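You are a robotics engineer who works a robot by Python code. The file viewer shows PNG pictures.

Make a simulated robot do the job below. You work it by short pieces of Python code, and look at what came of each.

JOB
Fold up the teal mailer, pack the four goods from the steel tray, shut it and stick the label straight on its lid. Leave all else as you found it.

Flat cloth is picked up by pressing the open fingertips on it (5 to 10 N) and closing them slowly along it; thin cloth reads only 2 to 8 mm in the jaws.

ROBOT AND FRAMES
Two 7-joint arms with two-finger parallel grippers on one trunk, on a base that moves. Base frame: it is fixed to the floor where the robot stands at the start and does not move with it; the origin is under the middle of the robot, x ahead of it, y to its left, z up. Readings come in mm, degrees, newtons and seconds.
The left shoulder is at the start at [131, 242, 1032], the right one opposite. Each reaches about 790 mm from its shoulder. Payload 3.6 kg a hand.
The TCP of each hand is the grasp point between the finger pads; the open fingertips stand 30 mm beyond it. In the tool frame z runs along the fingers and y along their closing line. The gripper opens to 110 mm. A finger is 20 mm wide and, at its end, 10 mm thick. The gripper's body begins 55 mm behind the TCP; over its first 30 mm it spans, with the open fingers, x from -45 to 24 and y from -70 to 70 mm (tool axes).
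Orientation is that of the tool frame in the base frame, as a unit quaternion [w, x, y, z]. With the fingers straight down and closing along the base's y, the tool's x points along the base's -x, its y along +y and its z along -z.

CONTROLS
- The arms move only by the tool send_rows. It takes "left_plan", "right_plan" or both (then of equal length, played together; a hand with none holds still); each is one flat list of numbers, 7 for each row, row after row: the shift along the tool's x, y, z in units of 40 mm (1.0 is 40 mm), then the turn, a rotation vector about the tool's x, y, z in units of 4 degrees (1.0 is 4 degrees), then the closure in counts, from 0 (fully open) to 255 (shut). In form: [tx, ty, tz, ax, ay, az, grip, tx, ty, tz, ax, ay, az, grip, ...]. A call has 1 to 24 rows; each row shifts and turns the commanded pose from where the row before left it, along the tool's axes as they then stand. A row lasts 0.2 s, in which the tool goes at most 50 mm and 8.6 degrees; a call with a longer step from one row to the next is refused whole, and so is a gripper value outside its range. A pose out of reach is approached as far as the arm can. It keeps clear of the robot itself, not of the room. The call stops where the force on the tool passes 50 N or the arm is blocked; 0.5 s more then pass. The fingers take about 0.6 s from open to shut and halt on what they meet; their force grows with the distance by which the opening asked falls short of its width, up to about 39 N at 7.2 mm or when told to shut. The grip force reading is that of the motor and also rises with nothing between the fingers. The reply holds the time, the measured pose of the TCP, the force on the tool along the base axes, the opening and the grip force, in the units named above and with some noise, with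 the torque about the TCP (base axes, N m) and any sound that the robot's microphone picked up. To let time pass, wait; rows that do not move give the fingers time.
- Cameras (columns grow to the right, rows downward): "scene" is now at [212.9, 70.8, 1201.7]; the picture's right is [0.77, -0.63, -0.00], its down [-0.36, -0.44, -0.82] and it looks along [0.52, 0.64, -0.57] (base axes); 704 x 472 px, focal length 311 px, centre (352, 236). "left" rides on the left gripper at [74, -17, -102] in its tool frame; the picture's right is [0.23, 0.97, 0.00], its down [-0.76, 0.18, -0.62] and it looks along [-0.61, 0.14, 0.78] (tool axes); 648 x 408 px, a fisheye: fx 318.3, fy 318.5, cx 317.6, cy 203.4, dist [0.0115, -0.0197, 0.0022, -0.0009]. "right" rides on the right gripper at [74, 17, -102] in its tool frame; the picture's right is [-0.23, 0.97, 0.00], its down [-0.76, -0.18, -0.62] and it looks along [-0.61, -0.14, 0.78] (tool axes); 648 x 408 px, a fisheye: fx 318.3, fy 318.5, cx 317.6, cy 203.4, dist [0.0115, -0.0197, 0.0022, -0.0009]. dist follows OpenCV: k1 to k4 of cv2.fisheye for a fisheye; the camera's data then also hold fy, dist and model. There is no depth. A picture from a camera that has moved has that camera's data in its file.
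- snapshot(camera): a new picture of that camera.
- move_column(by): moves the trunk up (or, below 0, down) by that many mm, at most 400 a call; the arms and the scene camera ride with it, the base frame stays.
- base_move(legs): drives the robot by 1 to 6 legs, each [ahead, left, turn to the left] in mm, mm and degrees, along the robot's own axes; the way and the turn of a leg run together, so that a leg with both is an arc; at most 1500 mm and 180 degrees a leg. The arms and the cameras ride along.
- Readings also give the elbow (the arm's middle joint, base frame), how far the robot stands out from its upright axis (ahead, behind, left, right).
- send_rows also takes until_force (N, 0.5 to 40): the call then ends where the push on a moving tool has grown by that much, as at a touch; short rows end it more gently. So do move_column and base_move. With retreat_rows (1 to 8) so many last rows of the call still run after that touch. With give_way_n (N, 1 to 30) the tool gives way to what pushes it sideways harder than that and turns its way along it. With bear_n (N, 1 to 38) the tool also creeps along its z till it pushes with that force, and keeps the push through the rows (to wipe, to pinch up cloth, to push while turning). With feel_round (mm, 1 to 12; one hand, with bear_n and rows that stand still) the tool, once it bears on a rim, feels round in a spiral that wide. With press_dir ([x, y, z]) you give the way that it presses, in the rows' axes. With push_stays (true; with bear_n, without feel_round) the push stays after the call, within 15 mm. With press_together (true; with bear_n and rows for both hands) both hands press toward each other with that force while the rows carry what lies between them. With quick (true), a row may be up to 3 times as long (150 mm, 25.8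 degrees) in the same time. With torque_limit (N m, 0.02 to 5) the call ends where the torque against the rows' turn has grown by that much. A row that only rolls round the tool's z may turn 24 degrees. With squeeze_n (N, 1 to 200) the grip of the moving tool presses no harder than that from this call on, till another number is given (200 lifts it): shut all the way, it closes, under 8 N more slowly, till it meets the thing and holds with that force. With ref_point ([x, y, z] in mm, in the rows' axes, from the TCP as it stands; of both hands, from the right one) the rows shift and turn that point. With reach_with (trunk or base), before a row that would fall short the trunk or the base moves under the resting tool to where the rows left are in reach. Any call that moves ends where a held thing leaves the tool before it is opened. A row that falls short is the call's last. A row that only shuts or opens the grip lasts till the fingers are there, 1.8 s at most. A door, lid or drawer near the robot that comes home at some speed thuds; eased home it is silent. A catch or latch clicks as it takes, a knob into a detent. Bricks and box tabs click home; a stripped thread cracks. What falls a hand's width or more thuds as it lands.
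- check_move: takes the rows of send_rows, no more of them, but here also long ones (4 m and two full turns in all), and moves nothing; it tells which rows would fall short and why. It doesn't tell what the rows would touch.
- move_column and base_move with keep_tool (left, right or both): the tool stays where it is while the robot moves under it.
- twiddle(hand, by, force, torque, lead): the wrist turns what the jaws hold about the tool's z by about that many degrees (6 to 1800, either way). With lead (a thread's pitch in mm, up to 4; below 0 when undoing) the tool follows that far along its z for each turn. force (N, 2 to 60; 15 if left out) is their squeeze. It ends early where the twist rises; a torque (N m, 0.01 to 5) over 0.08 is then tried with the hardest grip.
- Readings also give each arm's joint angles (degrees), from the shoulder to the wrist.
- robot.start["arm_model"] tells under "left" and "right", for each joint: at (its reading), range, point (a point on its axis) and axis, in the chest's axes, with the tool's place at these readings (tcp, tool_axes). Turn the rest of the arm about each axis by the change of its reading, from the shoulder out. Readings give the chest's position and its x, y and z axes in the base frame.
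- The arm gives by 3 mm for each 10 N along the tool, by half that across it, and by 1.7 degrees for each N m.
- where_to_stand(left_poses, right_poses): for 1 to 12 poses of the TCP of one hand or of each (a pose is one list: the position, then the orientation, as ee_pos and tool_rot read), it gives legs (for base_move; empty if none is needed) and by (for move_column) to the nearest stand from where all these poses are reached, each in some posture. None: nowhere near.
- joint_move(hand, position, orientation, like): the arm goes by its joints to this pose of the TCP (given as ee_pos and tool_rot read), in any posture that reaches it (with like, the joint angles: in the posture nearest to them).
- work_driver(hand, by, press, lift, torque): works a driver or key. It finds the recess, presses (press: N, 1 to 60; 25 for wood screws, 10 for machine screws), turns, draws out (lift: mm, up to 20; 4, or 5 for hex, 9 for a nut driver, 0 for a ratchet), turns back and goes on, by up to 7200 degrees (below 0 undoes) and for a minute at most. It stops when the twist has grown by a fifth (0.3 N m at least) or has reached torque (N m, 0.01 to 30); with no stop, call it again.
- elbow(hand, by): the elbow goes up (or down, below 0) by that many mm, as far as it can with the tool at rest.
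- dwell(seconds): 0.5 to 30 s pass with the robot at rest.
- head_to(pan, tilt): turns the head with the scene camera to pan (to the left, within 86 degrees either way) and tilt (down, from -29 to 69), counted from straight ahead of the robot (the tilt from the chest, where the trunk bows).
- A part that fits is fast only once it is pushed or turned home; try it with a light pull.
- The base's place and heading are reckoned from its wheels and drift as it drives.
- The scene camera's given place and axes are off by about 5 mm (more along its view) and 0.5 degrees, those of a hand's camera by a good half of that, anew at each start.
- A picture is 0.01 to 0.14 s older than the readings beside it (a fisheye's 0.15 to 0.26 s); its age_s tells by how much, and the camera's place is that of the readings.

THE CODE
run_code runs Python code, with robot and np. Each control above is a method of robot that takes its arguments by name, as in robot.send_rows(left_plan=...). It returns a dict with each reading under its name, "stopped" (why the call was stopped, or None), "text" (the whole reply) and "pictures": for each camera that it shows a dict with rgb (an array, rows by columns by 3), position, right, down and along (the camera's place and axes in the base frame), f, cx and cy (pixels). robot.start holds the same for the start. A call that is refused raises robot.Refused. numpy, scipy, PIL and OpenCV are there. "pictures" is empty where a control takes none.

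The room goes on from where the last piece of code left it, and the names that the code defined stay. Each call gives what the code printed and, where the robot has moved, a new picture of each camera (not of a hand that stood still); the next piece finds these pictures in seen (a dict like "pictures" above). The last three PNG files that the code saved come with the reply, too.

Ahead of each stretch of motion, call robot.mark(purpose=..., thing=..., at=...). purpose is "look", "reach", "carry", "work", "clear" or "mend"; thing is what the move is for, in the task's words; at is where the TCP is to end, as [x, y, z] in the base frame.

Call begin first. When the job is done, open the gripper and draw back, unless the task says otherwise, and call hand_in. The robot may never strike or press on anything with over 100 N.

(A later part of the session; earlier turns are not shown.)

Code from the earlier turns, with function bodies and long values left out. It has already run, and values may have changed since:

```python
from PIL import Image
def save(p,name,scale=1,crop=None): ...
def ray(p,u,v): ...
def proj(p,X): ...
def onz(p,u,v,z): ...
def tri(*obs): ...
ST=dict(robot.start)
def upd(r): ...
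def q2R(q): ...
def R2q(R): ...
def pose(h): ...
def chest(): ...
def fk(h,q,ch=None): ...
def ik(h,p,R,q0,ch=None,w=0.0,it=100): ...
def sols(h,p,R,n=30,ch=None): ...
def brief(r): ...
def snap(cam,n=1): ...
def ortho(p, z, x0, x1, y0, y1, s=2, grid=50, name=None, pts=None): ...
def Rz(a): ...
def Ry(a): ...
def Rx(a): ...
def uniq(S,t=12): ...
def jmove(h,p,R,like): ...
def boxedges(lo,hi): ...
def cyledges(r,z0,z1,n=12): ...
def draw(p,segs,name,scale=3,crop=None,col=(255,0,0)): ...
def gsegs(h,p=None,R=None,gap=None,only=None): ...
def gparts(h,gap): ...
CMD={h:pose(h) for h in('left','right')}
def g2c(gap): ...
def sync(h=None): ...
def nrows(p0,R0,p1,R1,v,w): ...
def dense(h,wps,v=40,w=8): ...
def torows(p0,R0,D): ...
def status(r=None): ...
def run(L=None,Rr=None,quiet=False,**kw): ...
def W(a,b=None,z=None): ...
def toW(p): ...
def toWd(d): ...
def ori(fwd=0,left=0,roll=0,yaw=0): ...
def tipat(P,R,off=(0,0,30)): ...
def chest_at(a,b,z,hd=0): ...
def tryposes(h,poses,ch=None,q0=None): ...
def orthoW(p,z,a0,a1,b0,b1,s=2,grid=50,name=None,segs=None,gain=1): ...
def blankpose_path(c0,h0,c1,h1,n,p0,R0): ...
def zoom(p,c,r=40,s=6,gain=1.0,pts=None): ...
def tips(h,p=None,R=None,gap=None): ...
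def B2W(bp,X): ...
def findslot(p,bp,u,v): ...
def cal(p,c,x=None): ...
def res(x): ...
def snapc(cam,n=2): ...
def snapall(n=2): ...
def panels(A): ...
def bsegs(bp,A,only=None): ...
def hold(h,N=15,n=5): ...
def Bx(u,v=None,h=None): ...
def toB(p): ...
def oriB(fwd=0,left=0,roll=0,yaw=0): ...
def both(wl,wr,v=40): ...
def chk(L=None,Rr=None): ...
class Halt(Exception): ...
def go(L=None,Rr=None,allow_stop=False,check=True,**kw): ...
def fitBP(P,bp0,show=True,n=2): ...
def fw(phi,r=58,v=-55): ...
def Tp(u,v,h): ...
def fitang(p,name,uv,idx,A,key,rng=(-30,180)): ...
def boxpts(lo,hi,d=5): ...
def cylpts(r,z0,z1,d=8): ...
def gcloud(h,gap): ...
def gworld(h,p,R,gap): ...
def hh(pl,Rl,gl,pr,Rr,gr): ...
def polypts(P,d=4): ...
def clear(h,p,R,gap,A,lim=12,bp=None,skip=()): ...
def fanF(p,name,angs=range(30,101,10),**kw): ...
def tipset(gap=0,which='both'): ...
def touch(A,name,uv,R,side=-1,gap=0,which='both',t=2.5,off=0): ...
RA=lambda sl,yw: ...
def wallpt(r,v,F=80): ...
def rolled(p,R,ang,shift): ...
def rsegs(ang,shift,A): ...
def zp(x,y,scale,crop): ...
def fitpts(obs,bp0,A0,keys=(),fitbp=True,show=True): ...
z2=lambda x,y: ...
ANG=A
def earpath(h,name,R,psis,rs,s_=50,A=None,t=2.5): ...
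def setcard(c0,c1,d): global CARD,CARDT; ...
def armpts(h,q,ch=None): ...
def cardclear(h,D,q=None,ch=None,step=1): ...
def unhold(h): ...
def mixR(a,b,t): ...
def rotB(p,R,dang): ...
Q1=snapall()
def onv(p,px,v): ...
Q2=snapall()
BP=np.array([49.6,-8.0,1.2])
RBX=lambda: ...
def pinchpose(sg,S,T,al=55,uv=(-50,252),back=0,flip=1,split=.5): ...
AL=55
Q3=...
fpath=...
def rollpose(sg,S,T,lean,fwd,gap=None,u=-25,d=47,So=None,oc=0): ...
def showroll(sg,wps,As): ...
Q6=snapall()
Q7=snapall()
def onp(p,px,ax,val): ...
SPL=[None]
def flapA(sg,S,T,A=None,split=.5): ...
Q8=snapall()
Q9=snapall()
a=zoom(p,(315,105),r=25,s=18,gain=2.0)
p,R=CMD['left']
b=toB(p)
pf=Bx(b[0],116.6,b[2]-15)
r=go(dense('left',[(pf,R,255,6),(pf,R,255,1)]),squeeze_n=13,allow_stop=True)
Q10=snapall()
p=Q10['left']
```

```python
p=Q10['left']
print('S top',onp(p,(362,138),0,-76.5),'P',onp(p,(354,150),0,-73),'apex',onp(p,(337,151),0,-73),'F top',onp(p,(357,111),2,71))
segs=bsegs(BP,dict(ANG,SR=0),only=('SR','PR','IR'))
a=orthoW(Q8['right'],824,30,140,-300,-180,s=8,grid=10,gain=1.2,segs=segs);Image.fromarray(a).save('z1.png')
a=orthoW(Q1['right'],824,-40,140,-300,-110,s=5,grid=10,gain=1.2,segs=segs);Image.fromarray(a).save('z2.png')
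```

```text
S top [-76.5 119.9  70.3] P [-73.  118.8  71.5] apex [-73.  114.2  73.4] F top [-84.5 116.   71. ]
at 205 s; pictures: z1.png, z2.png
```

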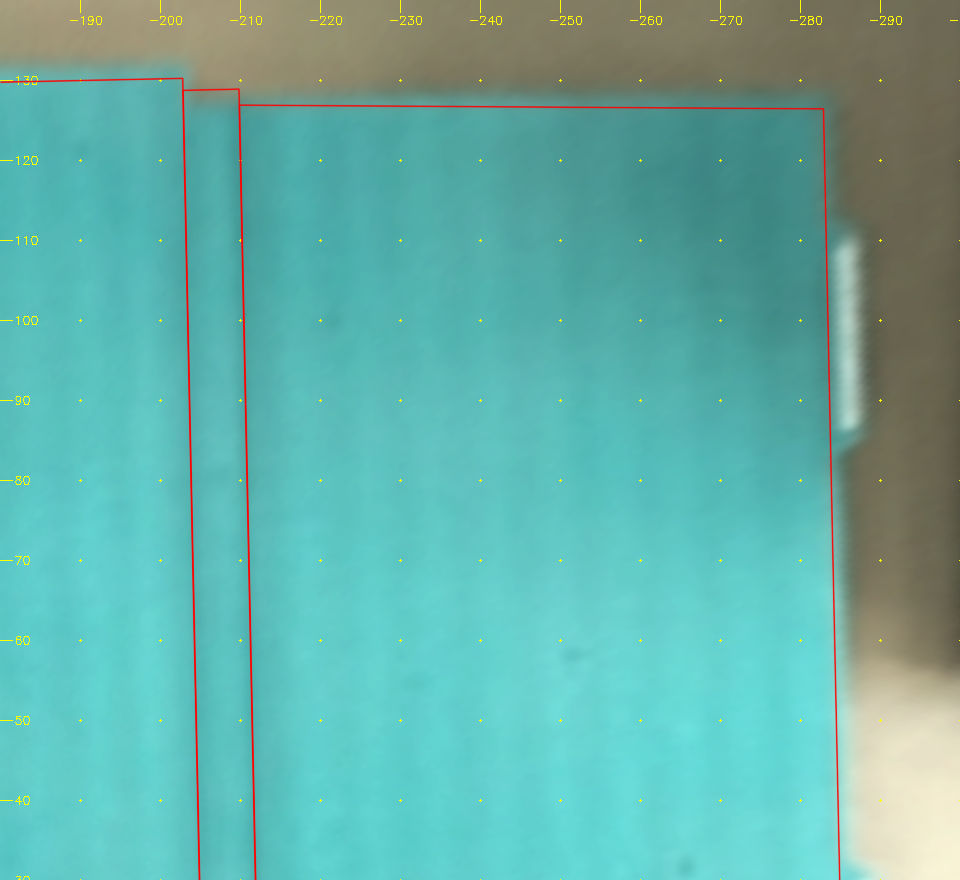

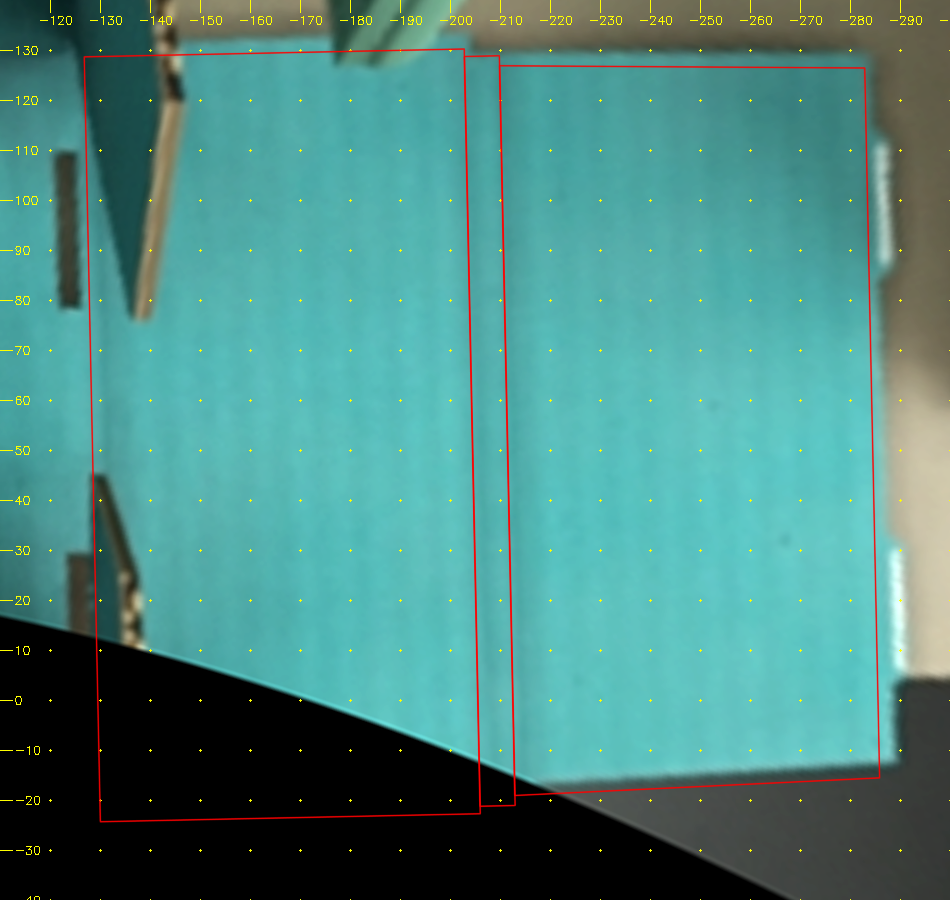

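```python
Rp2=oriB(fwd=27);pa=tipat(Bx(-2,115.0,20),Rp2);pb=tipat(Bx(-2,116.7,17),Rp2);pc_=tipat(Bx(-2,116.7,-2),Rp2)
print(toB(pb+Rp2@[24,0,-55]),clear('left',pb,Rp2,9,dict(flapA(1,90,180),F=88,B=85),lim=10,skip=('SL','IL','PL')))
robot.mark(purpose='work',thing='tabs of the left inner wall of the teal mailer',at=[float(a) for a in pb-[0,0,7]])
p,R=CMD['left']
D=dense('left',[(p+[0,0,5]-RBX()@[0,1.5,0],R,g2c(13),1),(pa,Rp2,g2c(13),3),(pb,Rp2,255,1)])
if chk(D+[(pc_,Rp2,255)]):
    go(D,squeeze_n=10)
    r=go(dense('left',[(pc_,Rp2,255,5)]),until_force=32)
    print(ST['left_wrist_torque'],toB(pose('left')[0]+Rp2@[24,0,-55]),toB(pose('left')[0]+Rp2@[0,0,30]))
    Q11=snapall();Image.fromarray(zoom(Q11['left'],(330,115),r=100,s=5,gain=1.6)).save('z1.png')
```

```text
[-62.  116.7  81.8] ['f+/EFL 1', 'f-/EFL 7', 'body/EFL 9', 'f+/EBL 1']
t=206.7 stopped: None | left joints allow a turn about the tool's z of: [320.0, -50.0] ; stops so far: 1
  left W [ 30.1 109.9 868.8] F [-1.4  1.4  6.6] gap 8.6 gf 17.2 err [-1.4  1.6  1.1] 0.5 q [  16    9  -33  112   36 -115   73]
  right W [  82.7 -125.1  854.6] F [-0.7 -0.8 21.4] gap 2.2 gf 39.2 err [0.9 0.8 7.4] 0.8 q [  93   22 -124   92   88  -60   96]
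t=208.1 stopped: None | left joints allow a turn about the tool's z of: [320.0, -50.0] ; stops so far: 1
  left W [ 31.3 110.  861. ] F [-1.1  4.1 33.1] gap 9.1 gf 18.1 err [-0.2  1.6 12.3] 0.4 q [  17   10  -34  111   36 -112   73]
  right W [  82.6 -125.2  854.5] F [ 2.7  0.6 19.8] gap 2.2 gf 38.6 err [0.8 0.8 7.3] 0.7 q [  93   22 -124   91   88  -60   95]
[0.03, 0.39, -0.37] [-62.2 118.3  75.1] [ -2.2 118.3  10.3]
at 208 s; pictures: scene, left, z1.png
```

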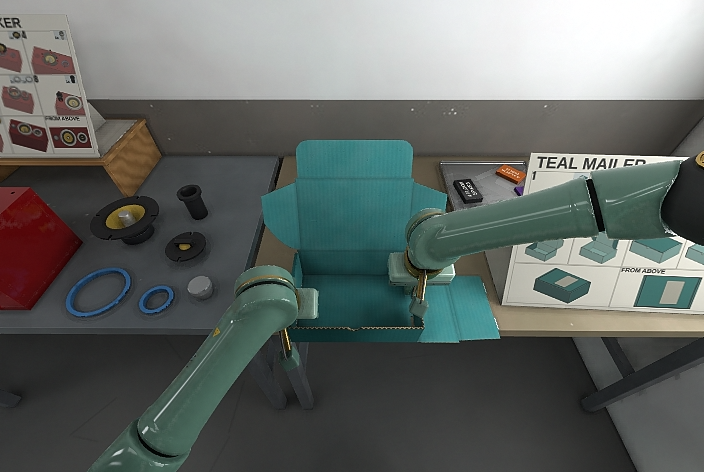

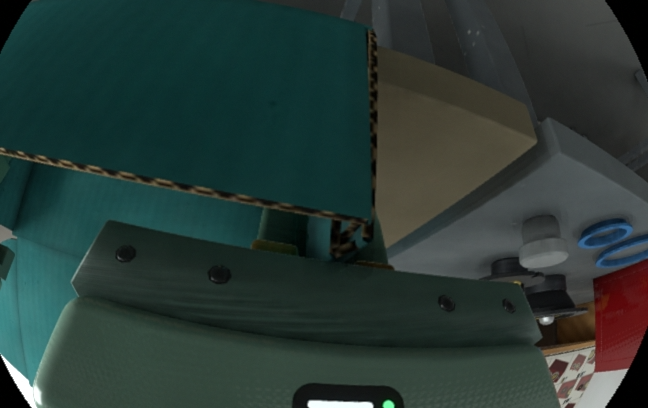

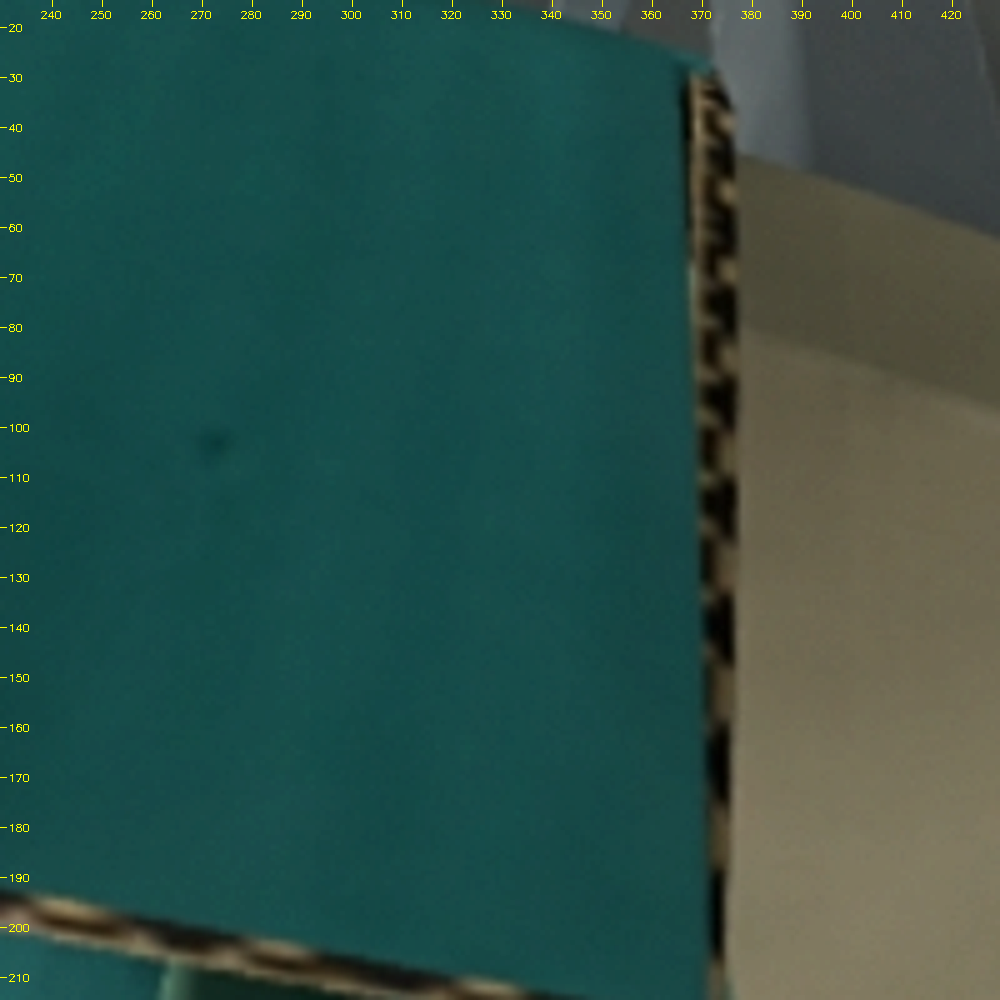

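```python
Image.fromarray(zoom(Q11['left'],(350,238),r=35,s=13,gain=2.2)).save('z1.png')
save(Q11['right'],'z2.png',scale=2)
draw(Q11['scene'],bsegs(BP,dict(flapA(1,90,180),F=88)),'z3.png',scale=4,crop=(200,130,520,360))
print(r['text'][:600])
```

```text
clock: 208.1
left_ee_pos: [478.4, 668.0, 861.0]
left_tool_rot: [0.234, 0.021, 0.972, -0.006]
left_force: [-1.1, 4.1, 33.1]
left_wrist_torque: [0.03, 0.39, -0.37]
left_finger_gap: 9.1
left_finger_force: 18.1
left_joint angles: [16.7, 10.3, -34.3, 111.2, 35.8, -112.5, 72.8]
left_elbow: [186.1, 851.5, 938.4]
right_ee_pos: [516.1, 430.3, 854.5]
right_tool_rot: [0.103, 0.02, 0.994, -0.001]
right_force: [2.7, 0.6, 19.8]
right_still pressing with: 20
right_wrist_torque: [-0.04, 0.32, -0.24]
right_finger_gap: 2.2
right_finger_force: 38.6
right_joint angles: [92.7, 22.1, -124.1, 91.3, 87.7, -60.5, 95.4
at 208 s; pictures: z1.png, z2.png, z3.png
```

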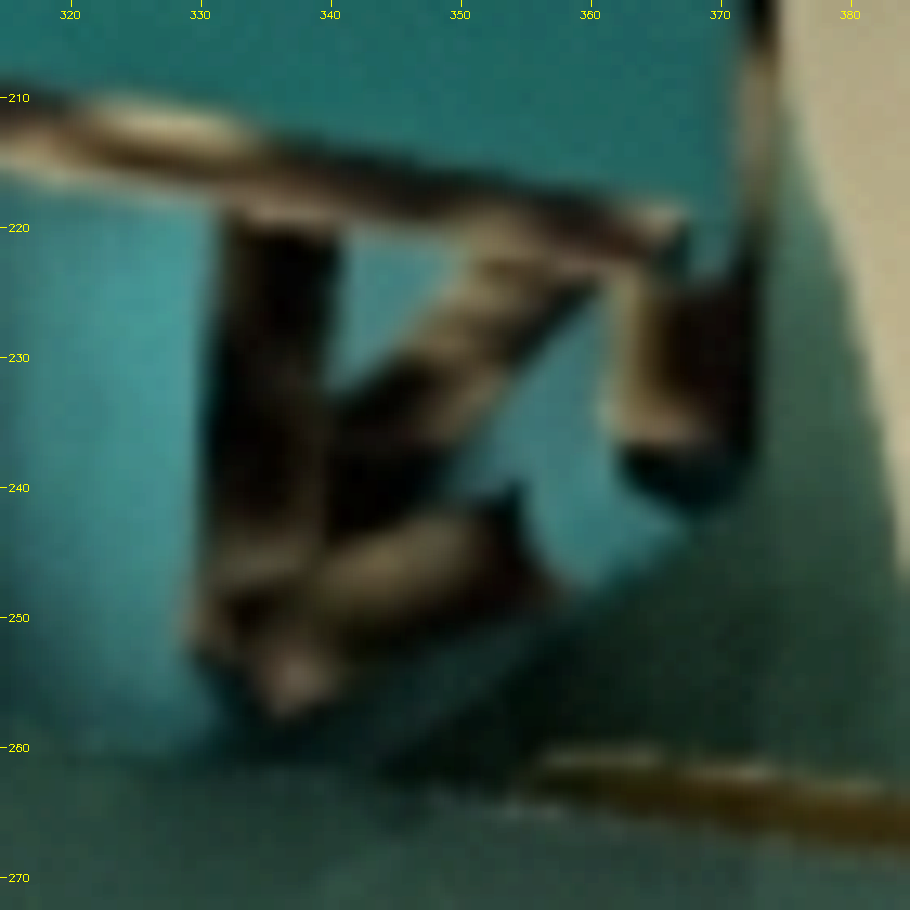

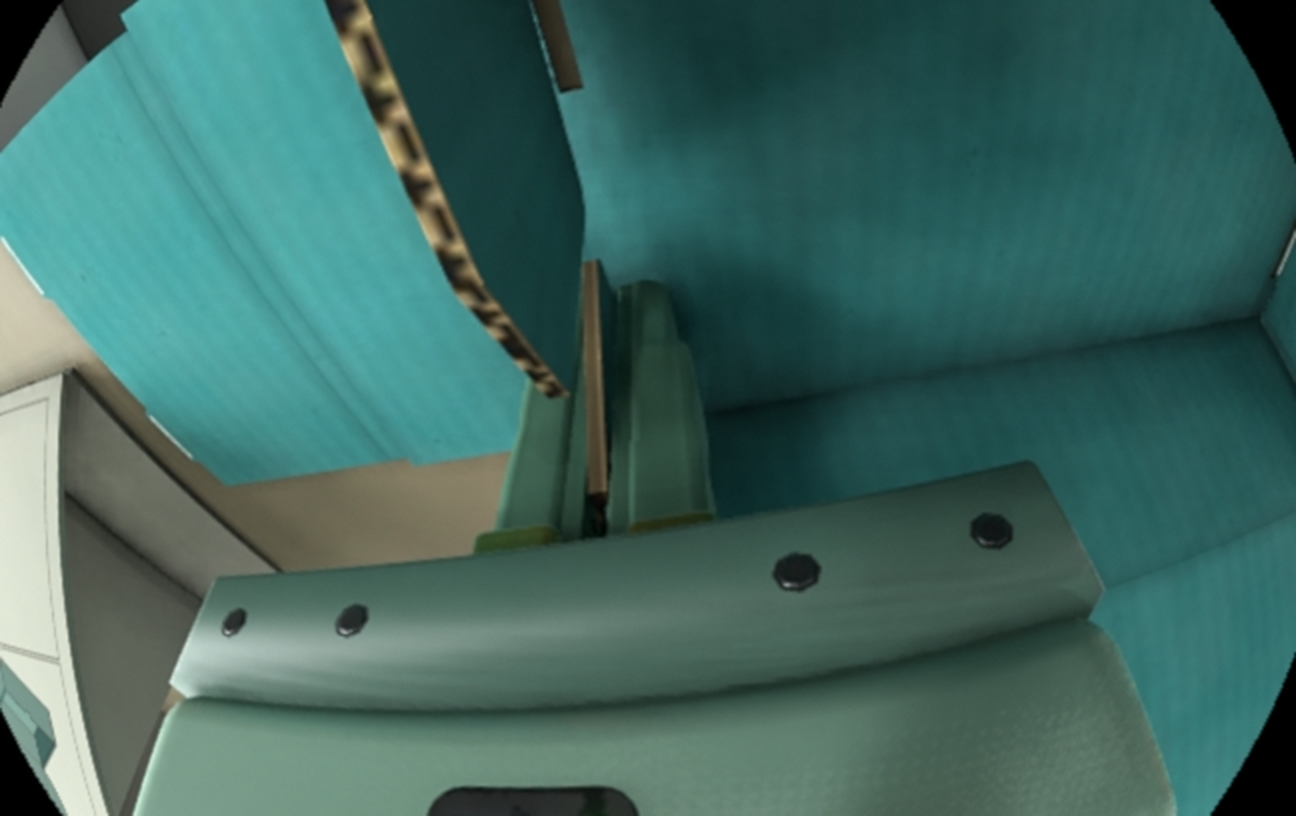

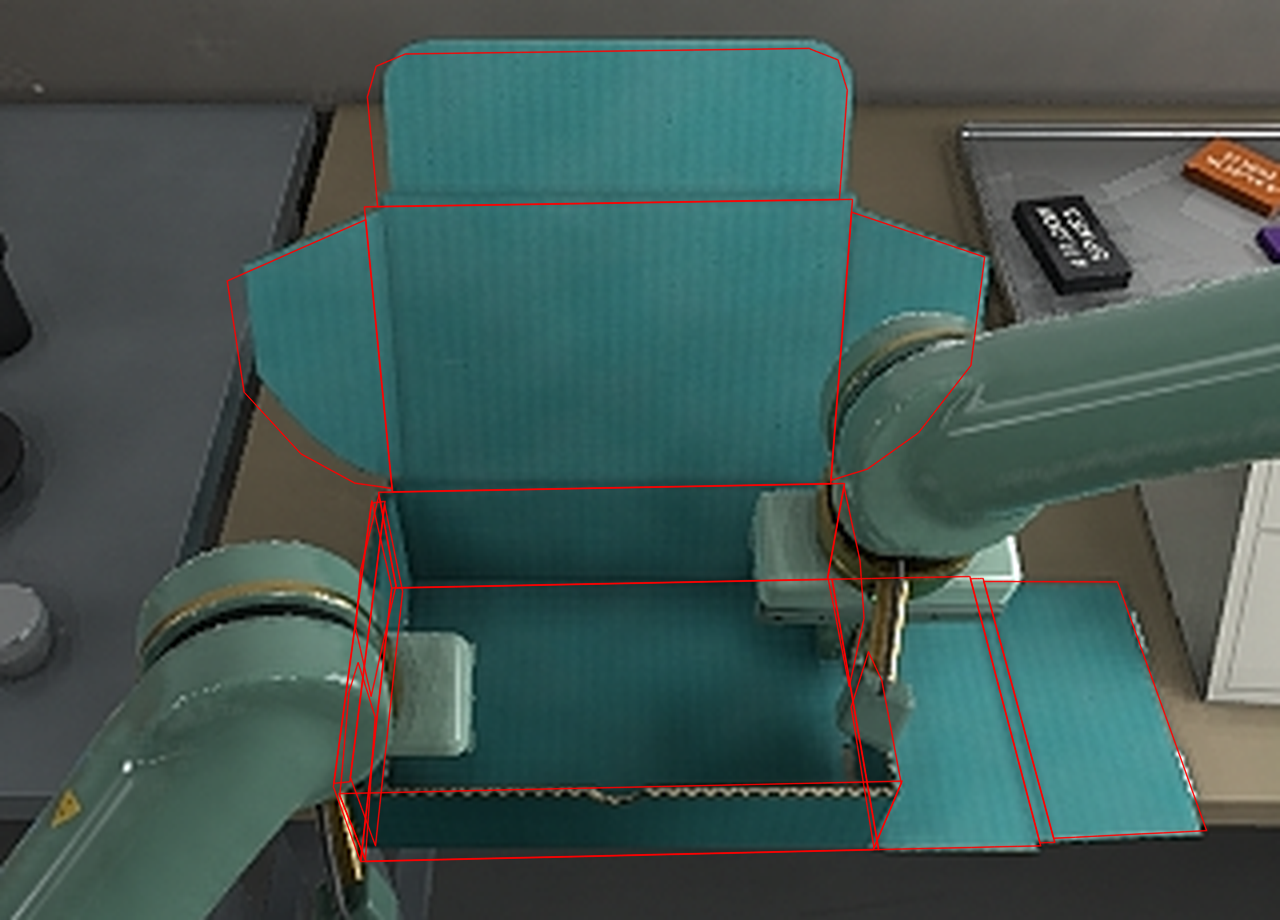

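```python
BP=np.array([52.5,-7.6,0.0])
draw(Q11['scene'],bsegs(BP,dict(flapA(1,90,180),F=86)),'z3.png',scale=4,crop=(200,130,520,360))
p,R=CMD['left'];Rn=oriB(fwd=27);pn=p+RBX()@[0,0.8,0]
print(toB(pose('left')[0]),toB(p))
robot.mark(purpose='work',thing='tabs of the left inner wall of the teal mailer',at=[float(a) for a in pose('left')[0]-[0,0,3]])
r=go([(pn,Rn,g2c(8.4))]*5,allow_stop=True)
print(ST['left_wrist_torque'],toB(pose('left')[0]+Rn@[24,0,-55]),toB(pose('left')[0]+Rn@[0,0,30]))
Q12=snapall();Image.fromarray(zoom(Q12['left'],(350,238),r=35,s=13,gain=2.2)).save('z1.png')
```

```text
[-21.2 117.6  37. ] [-21.  115.9  24.7]
t=210.0 stopped: None | left joints allow a turn about the tool's z of: [310.0, -50.0] ; stops so far: 1
  left W [ 31.5 109.1 859.9] F [ 0.5  3.  32.6] gap 8.6 gf 17.2 err [-0.1 -0.1 11.2] 0.4 q [  17   10  -34  111   36 -113   72]
  right W [  82.8 -125.3  854.5] F [ 3.7 -1.1 19.7] gap 2.2 gf 39.0 err [0.9 0.6 7.3] 0.9 q [  93   22 -124   91   88  -61   96]
[0.16, 0.59, -0.02] [-67.4 116.7  74. ] [ -7.4 116.7   9.2]
at 210 s; pictures: scene, z3.png, z1.png
```

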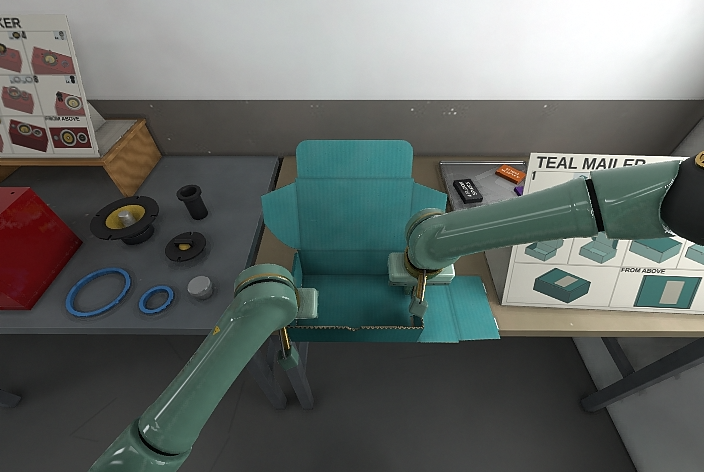

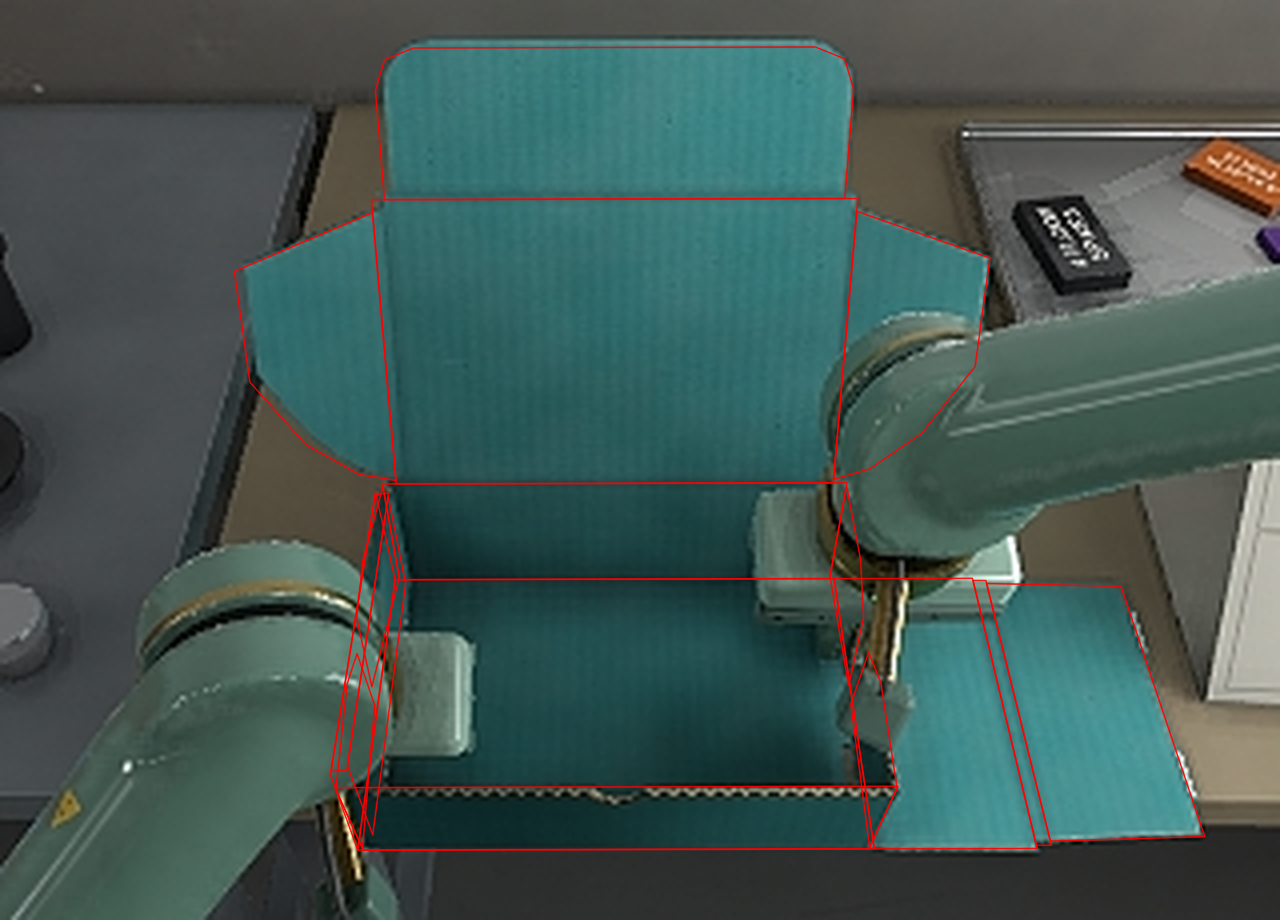

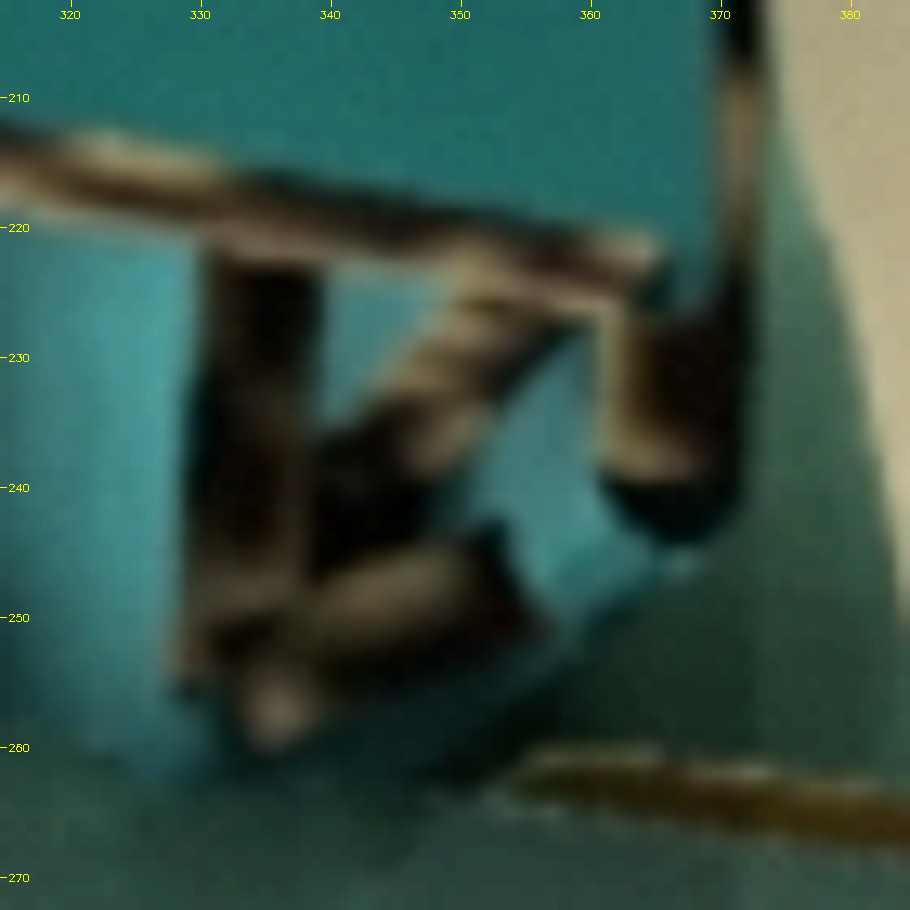

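```python
Q13={'right':snapc('right',6)}
ims=[zoom(q['right'],(630,135),r=30,s=8,gain=2.0) for q in (Q2,Q9,Q10,Q11,Q12,Q13)]
Image.fromarray(np.vstack([np.hstack(ims[:3]),np.hstack(ims[3:])])).save('z1.png')
p=Q13['right'];print(toB(p['position']))
for X in((24.5,111.3,0),(55.5,111.3,0),(55.5,115.7,0),(52,112.2,0),(52,112.2,3),(71,112.2,0),(71,112.2,4)): print(X,proj(p,Bx(*X))[0].round(1))
```

```text
[ -63.2 -100.1  113.1]
(24.5, 111.3, 0) [651.6 100.4]
(55.5, 111.3, 0) [637.7 135.1]
(55.5, 115.7, 0) [640.7 134.7]
(52, 112.2, 0) [640.  131.3]
(52, 112.2, 3) [642.3 134.2]
(71, 112.2, 0) [631.  150.8]
(71, 112.2, 4) [633.9 154.6]
at 210 s; pictures: z1.png
```

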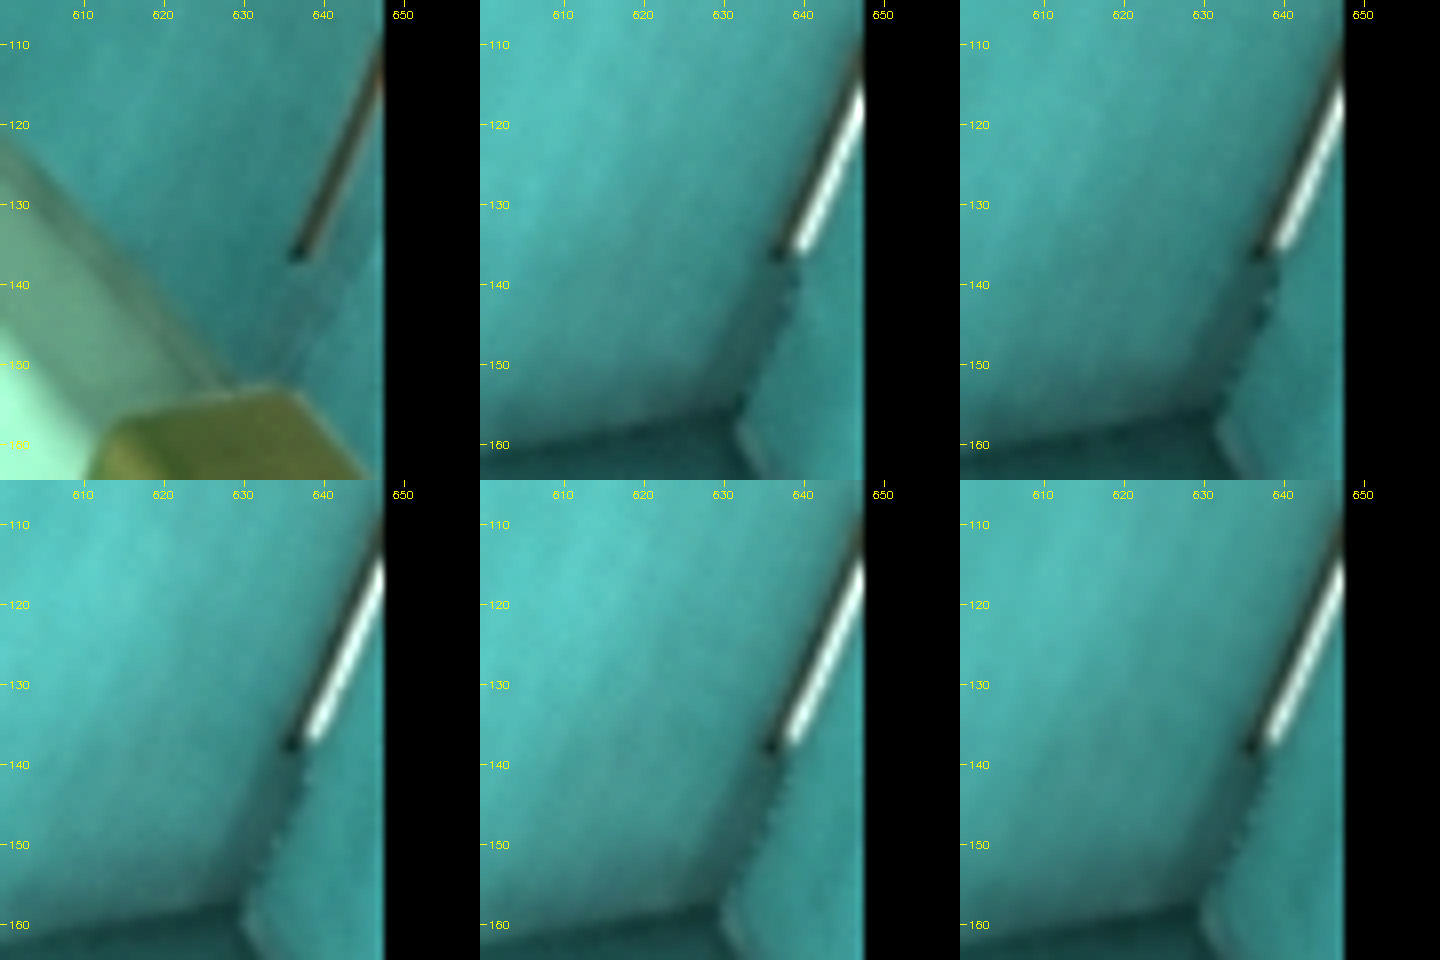

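```python
p,R=CMD['left'];pn=p+[0,0,-1.5]+RBX()@[0,-0.6,0]
robot.mark(purpose='work',thing='tabs of the left inner wall of the teal mailer',at=[float(a) for a in pose('left')[0]-[0,0,3]])
r=go([(pn,R,g2c(10.0))]*6,allow_stop=True,squeeze_n=200)
print(ST['left_wrist_torque'],toB(pose('left')[0]+Rn@[24,0,-55]),toB(pose('left')[0]+Rn@[0,0,30]))
Q14=snapall(4);Image.fromarray(np.hstack([zoom(Q14['left'],(350,238),r=35,s=8,gain=2.2),zoom(Q14['right'],(625,135),r=35,s=8,gain=2.0)])).save('z1.png')
```

```text
t=211.3 stopped: None | left joints allow a turn about the tool's z of: [310.0, -50.0] ; stops so far: 1
  left W [ 30.2 108.5 857.7] F [-1.8  3.3 29.6] gap 10.0 gf 1.1 err [-1.3 -0.  10.5] 1.8 q [  17   10  -33  110   38 -114   72]
  right W [  82.7 -125.4  854.5] F [ 2.1 -1.9 18.9] gap 2.2 gf 38.7 err [0.8 0.6 7.3] 0.9 q [  93   22 -124   92   88  -61   96]
[0.03, 1.15, -0.07] [-68.7 116.1  71.8] [ -8.7 116.1   7. ]
at 211 s; pictures: scene, left, z1.png
```

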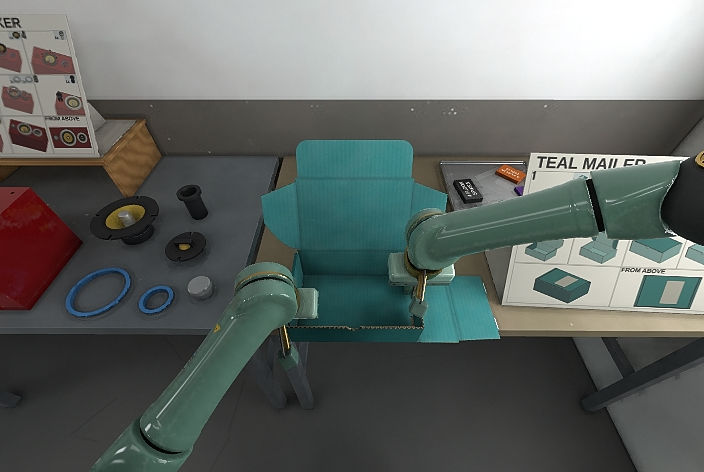

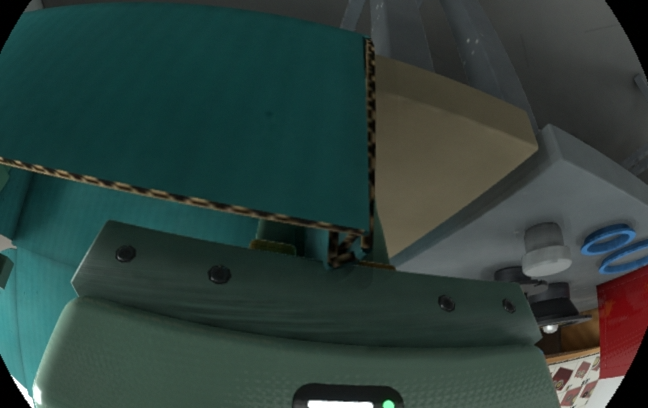

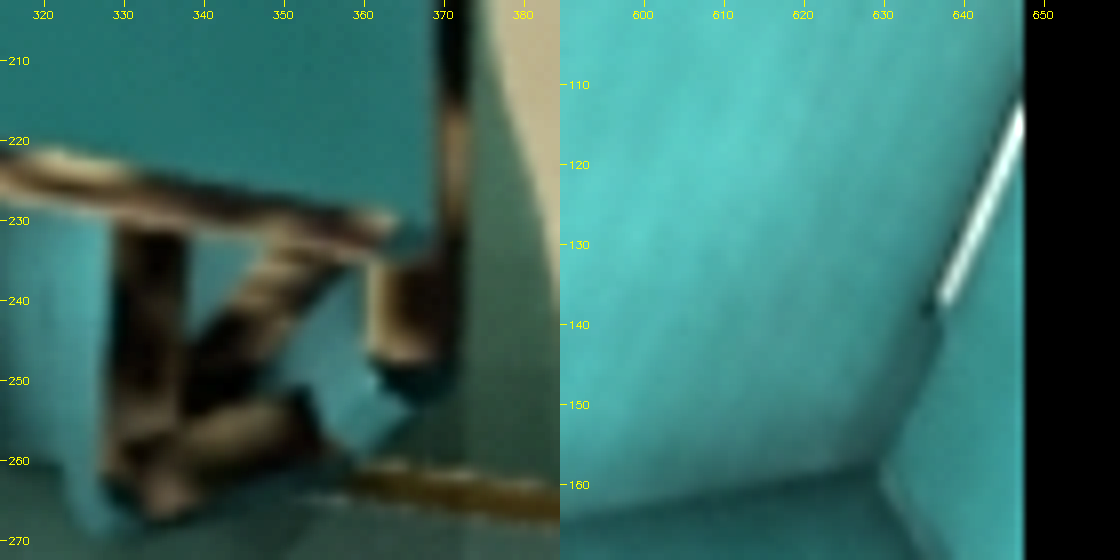

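```python
pr,Rr0=pose('right');prn=pr+[0,0,8]
robot.mark(purpose='clear',thing='right rear ear of the teal mailer',at=[float(a) for a in prn])
p,R=CMD['left'];pn=p+[0,0,-2.5]+RBX()@[0,0.6,0]
r=go([(pn,R,g2c(10.0))]*8,dense('right',[(pr+[0,0,2],Rr0,g2c(12),1),(prn,Rr0,g2c(14),1)]),allow_stop=True)
print(ST['left_wrist_torque'],toB(pose('left')[0]+Rn@[24,0,-55]),toB(pose('left')[0]+Rn@[0,0,30]))
Q15=snapall(4);Image.fromarray(np.hstack([zoom(Q15['left'],(350,238),r=35,s=8,gain=2.2),zoom(Q15['right'],(615,135),r=35,s=8,gain=2.0)])).save('z1.png')
draw(Q15['scene'],bsegs(BP,dict(flapA(1,90,180),F=86)),'z3.png',scale=4,crop=(200,130,520,360))
```

```text
t=213.8 stopped: None | left joints allow a turn about the tool's z of: [310.0, -50.0] ; right joints allow a turn about the tool's z of: [70.0, -270.0] ; heard: click, click ; stops so far: 1
  left W [ 30.6 109.1 855.8] F [-6.   0.8 32.7] gap 10.1 gf 1.7 err [-1.  -0.  11.1] 1.7 q [  17   10  -34  110   38 -114   72]
  right W [  81.8 -126.1  861.3] F [-0.2  0.2 -0.2] gap 13.2 gf 0.0 err [-0.9 -0.8 -1.2] 0.4 q [  94   22 -124   93   88  -61   97]
[0.12, 1.07, 0.0] [-68.3 116.7  69.9] [ -8.3 116.7   5.1]
at 214 s; pictures: scene, right, z1.png, z3.png
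```

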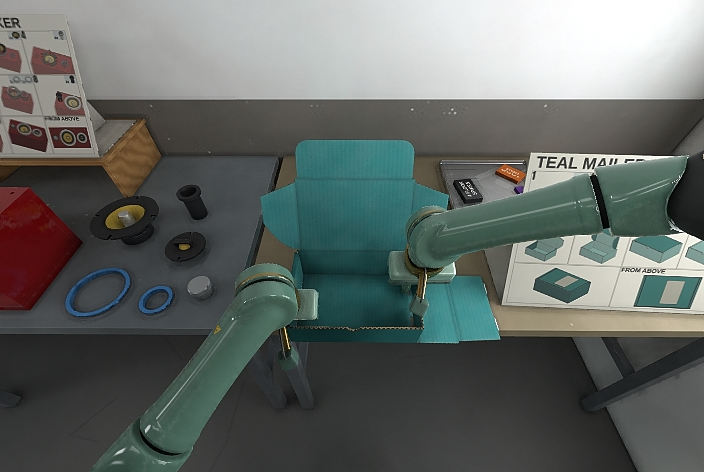

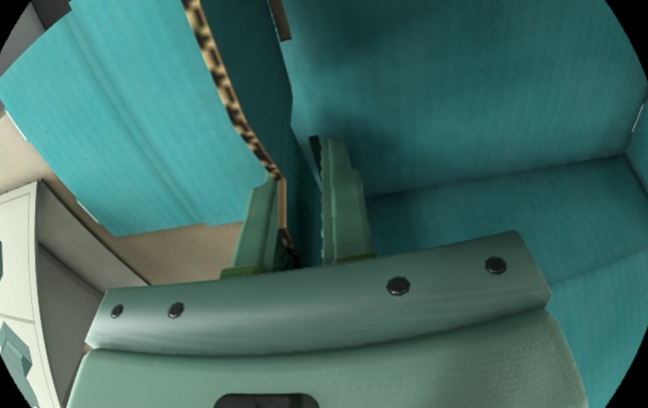

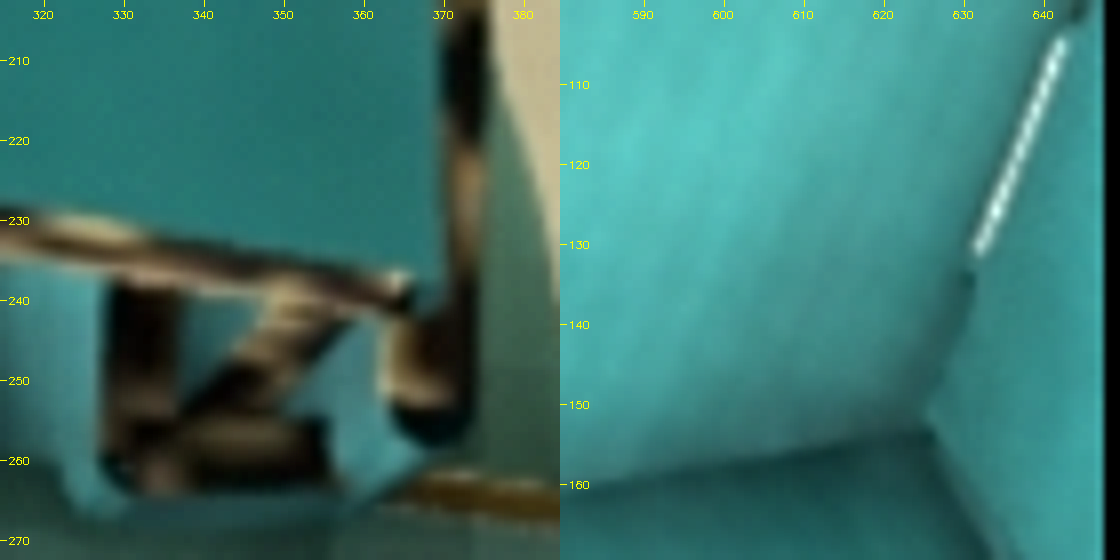

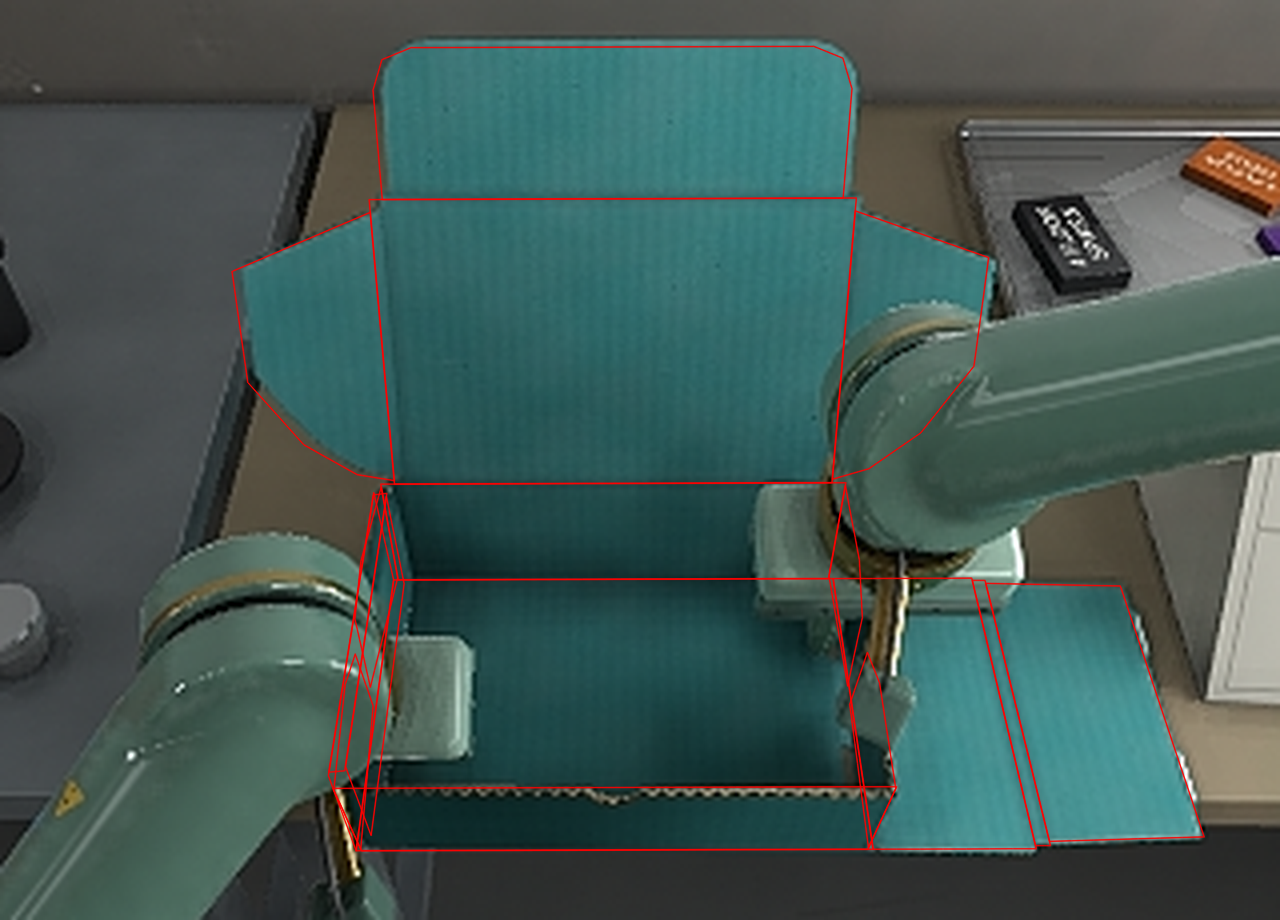

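```python
SPL[0]=None
ANG.update(SL=90,PL=85,IL=95,F=86,B=86,EBL=90,EFL=90,EBR=85,EFR=90)
BP=np.array([52.3,-8.6,0.0])
UV=(-57,250)
pp,Rp_=pinchpose(-1,0,0,AL,uv=UV,back=50)
pr,Rr0=CMD['right']
wa=[(pr+RBX()@[-6,-1,30],Rr0,g2c(22)),(pr+RBX()@[-20,-3,100],mixR(Rr0,Rp_,.1),g2c(30)),(Bx(-98,-215,120),mixR(Rr0,Rp_,.62),g2c(36)),(pp,Rp_,g2c(36))]
D=dense('right',wa,v=45)
for p,R,g in D: 
    c=clear('right',p,R,110*(1-g/255),ANG,lim=10)
    if c: print(toB(p).round(),c)
print(cardclear('right',D,step=2))
pathR=[(0,0),(3,27),(6,54),(9,88),(15,118),(40,78),(65,42),(86,13)]
ok=chk(None,D+[(*pinchpose(-1,0,0,AL,uv=UV),255)]+fpath(-1,pathR));print(len(D),ok)
if ok:
    robot.mark(purpose='reach',thing='right side flap of the teal mailer',at=[float(a) for a in pp])
    p,R=CMD['left'];pn=p+[0,0,2]+RBX()@[-1,0,0]
    go([(pn,R,255)],D)
    Q16=snapall();BP=fitBP({c:Q16[c] for c in('scene',)},BP) if 0 else BP
    draw(Q16['right'],bsegs(BP,ANG),'q3l.png',scale=2)
    draw(Q16['scene'],bsegs(BP,ANG),'q3s.png',scale=4,crop=(220,160,540,390))
```

```text
[  24. -118.   68.] ['f-/EBR 5']
[  17. -119.  103.] ['f-/EBR 7']
[-113. -264.   47.] ['low 827']
[-118. -280.   23.] ['low 797']
[-123. -296.   -1.] ['low 769']
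[(140, 'body', 172, 98, 0), (153, 'body', 189, 105, 0), (142, 'body', 180, 114, 0), (143, 'f-', 184, 122, 0), (140, 'f-', 199, 138, 0), (125, 'f-', 198, 170, 0), (100, 'f-', 179, 152, 0), (97, 'f-', 183, 128, 0)]
15 True
t=218.0 stopped: None | left joints allow a turn about the tool's z of: [310.0, -50.0] ; right joints allow a turn about the tool's z of: [110.0, -300.0] ; stops so far: 1
  left W [ 30.6 109.4 856. ] F [-1.2  0.7 27.6] gap 9.1 gf 36.4 err [0.  0.3 9.3] 1.2 q [  16   10  -34  111   37 -113   72]
  right W [ -71.4 -306.3  820.5] F [-0.6 -0.9  0. ] gap 35.3 gf 0.1 err [-1.2 -1.8 -2.1] 0.5 q [-24  27   3  89 -44  54 123]
at 218 s; pictures: scene, right, q3l.png, q3s.png
```

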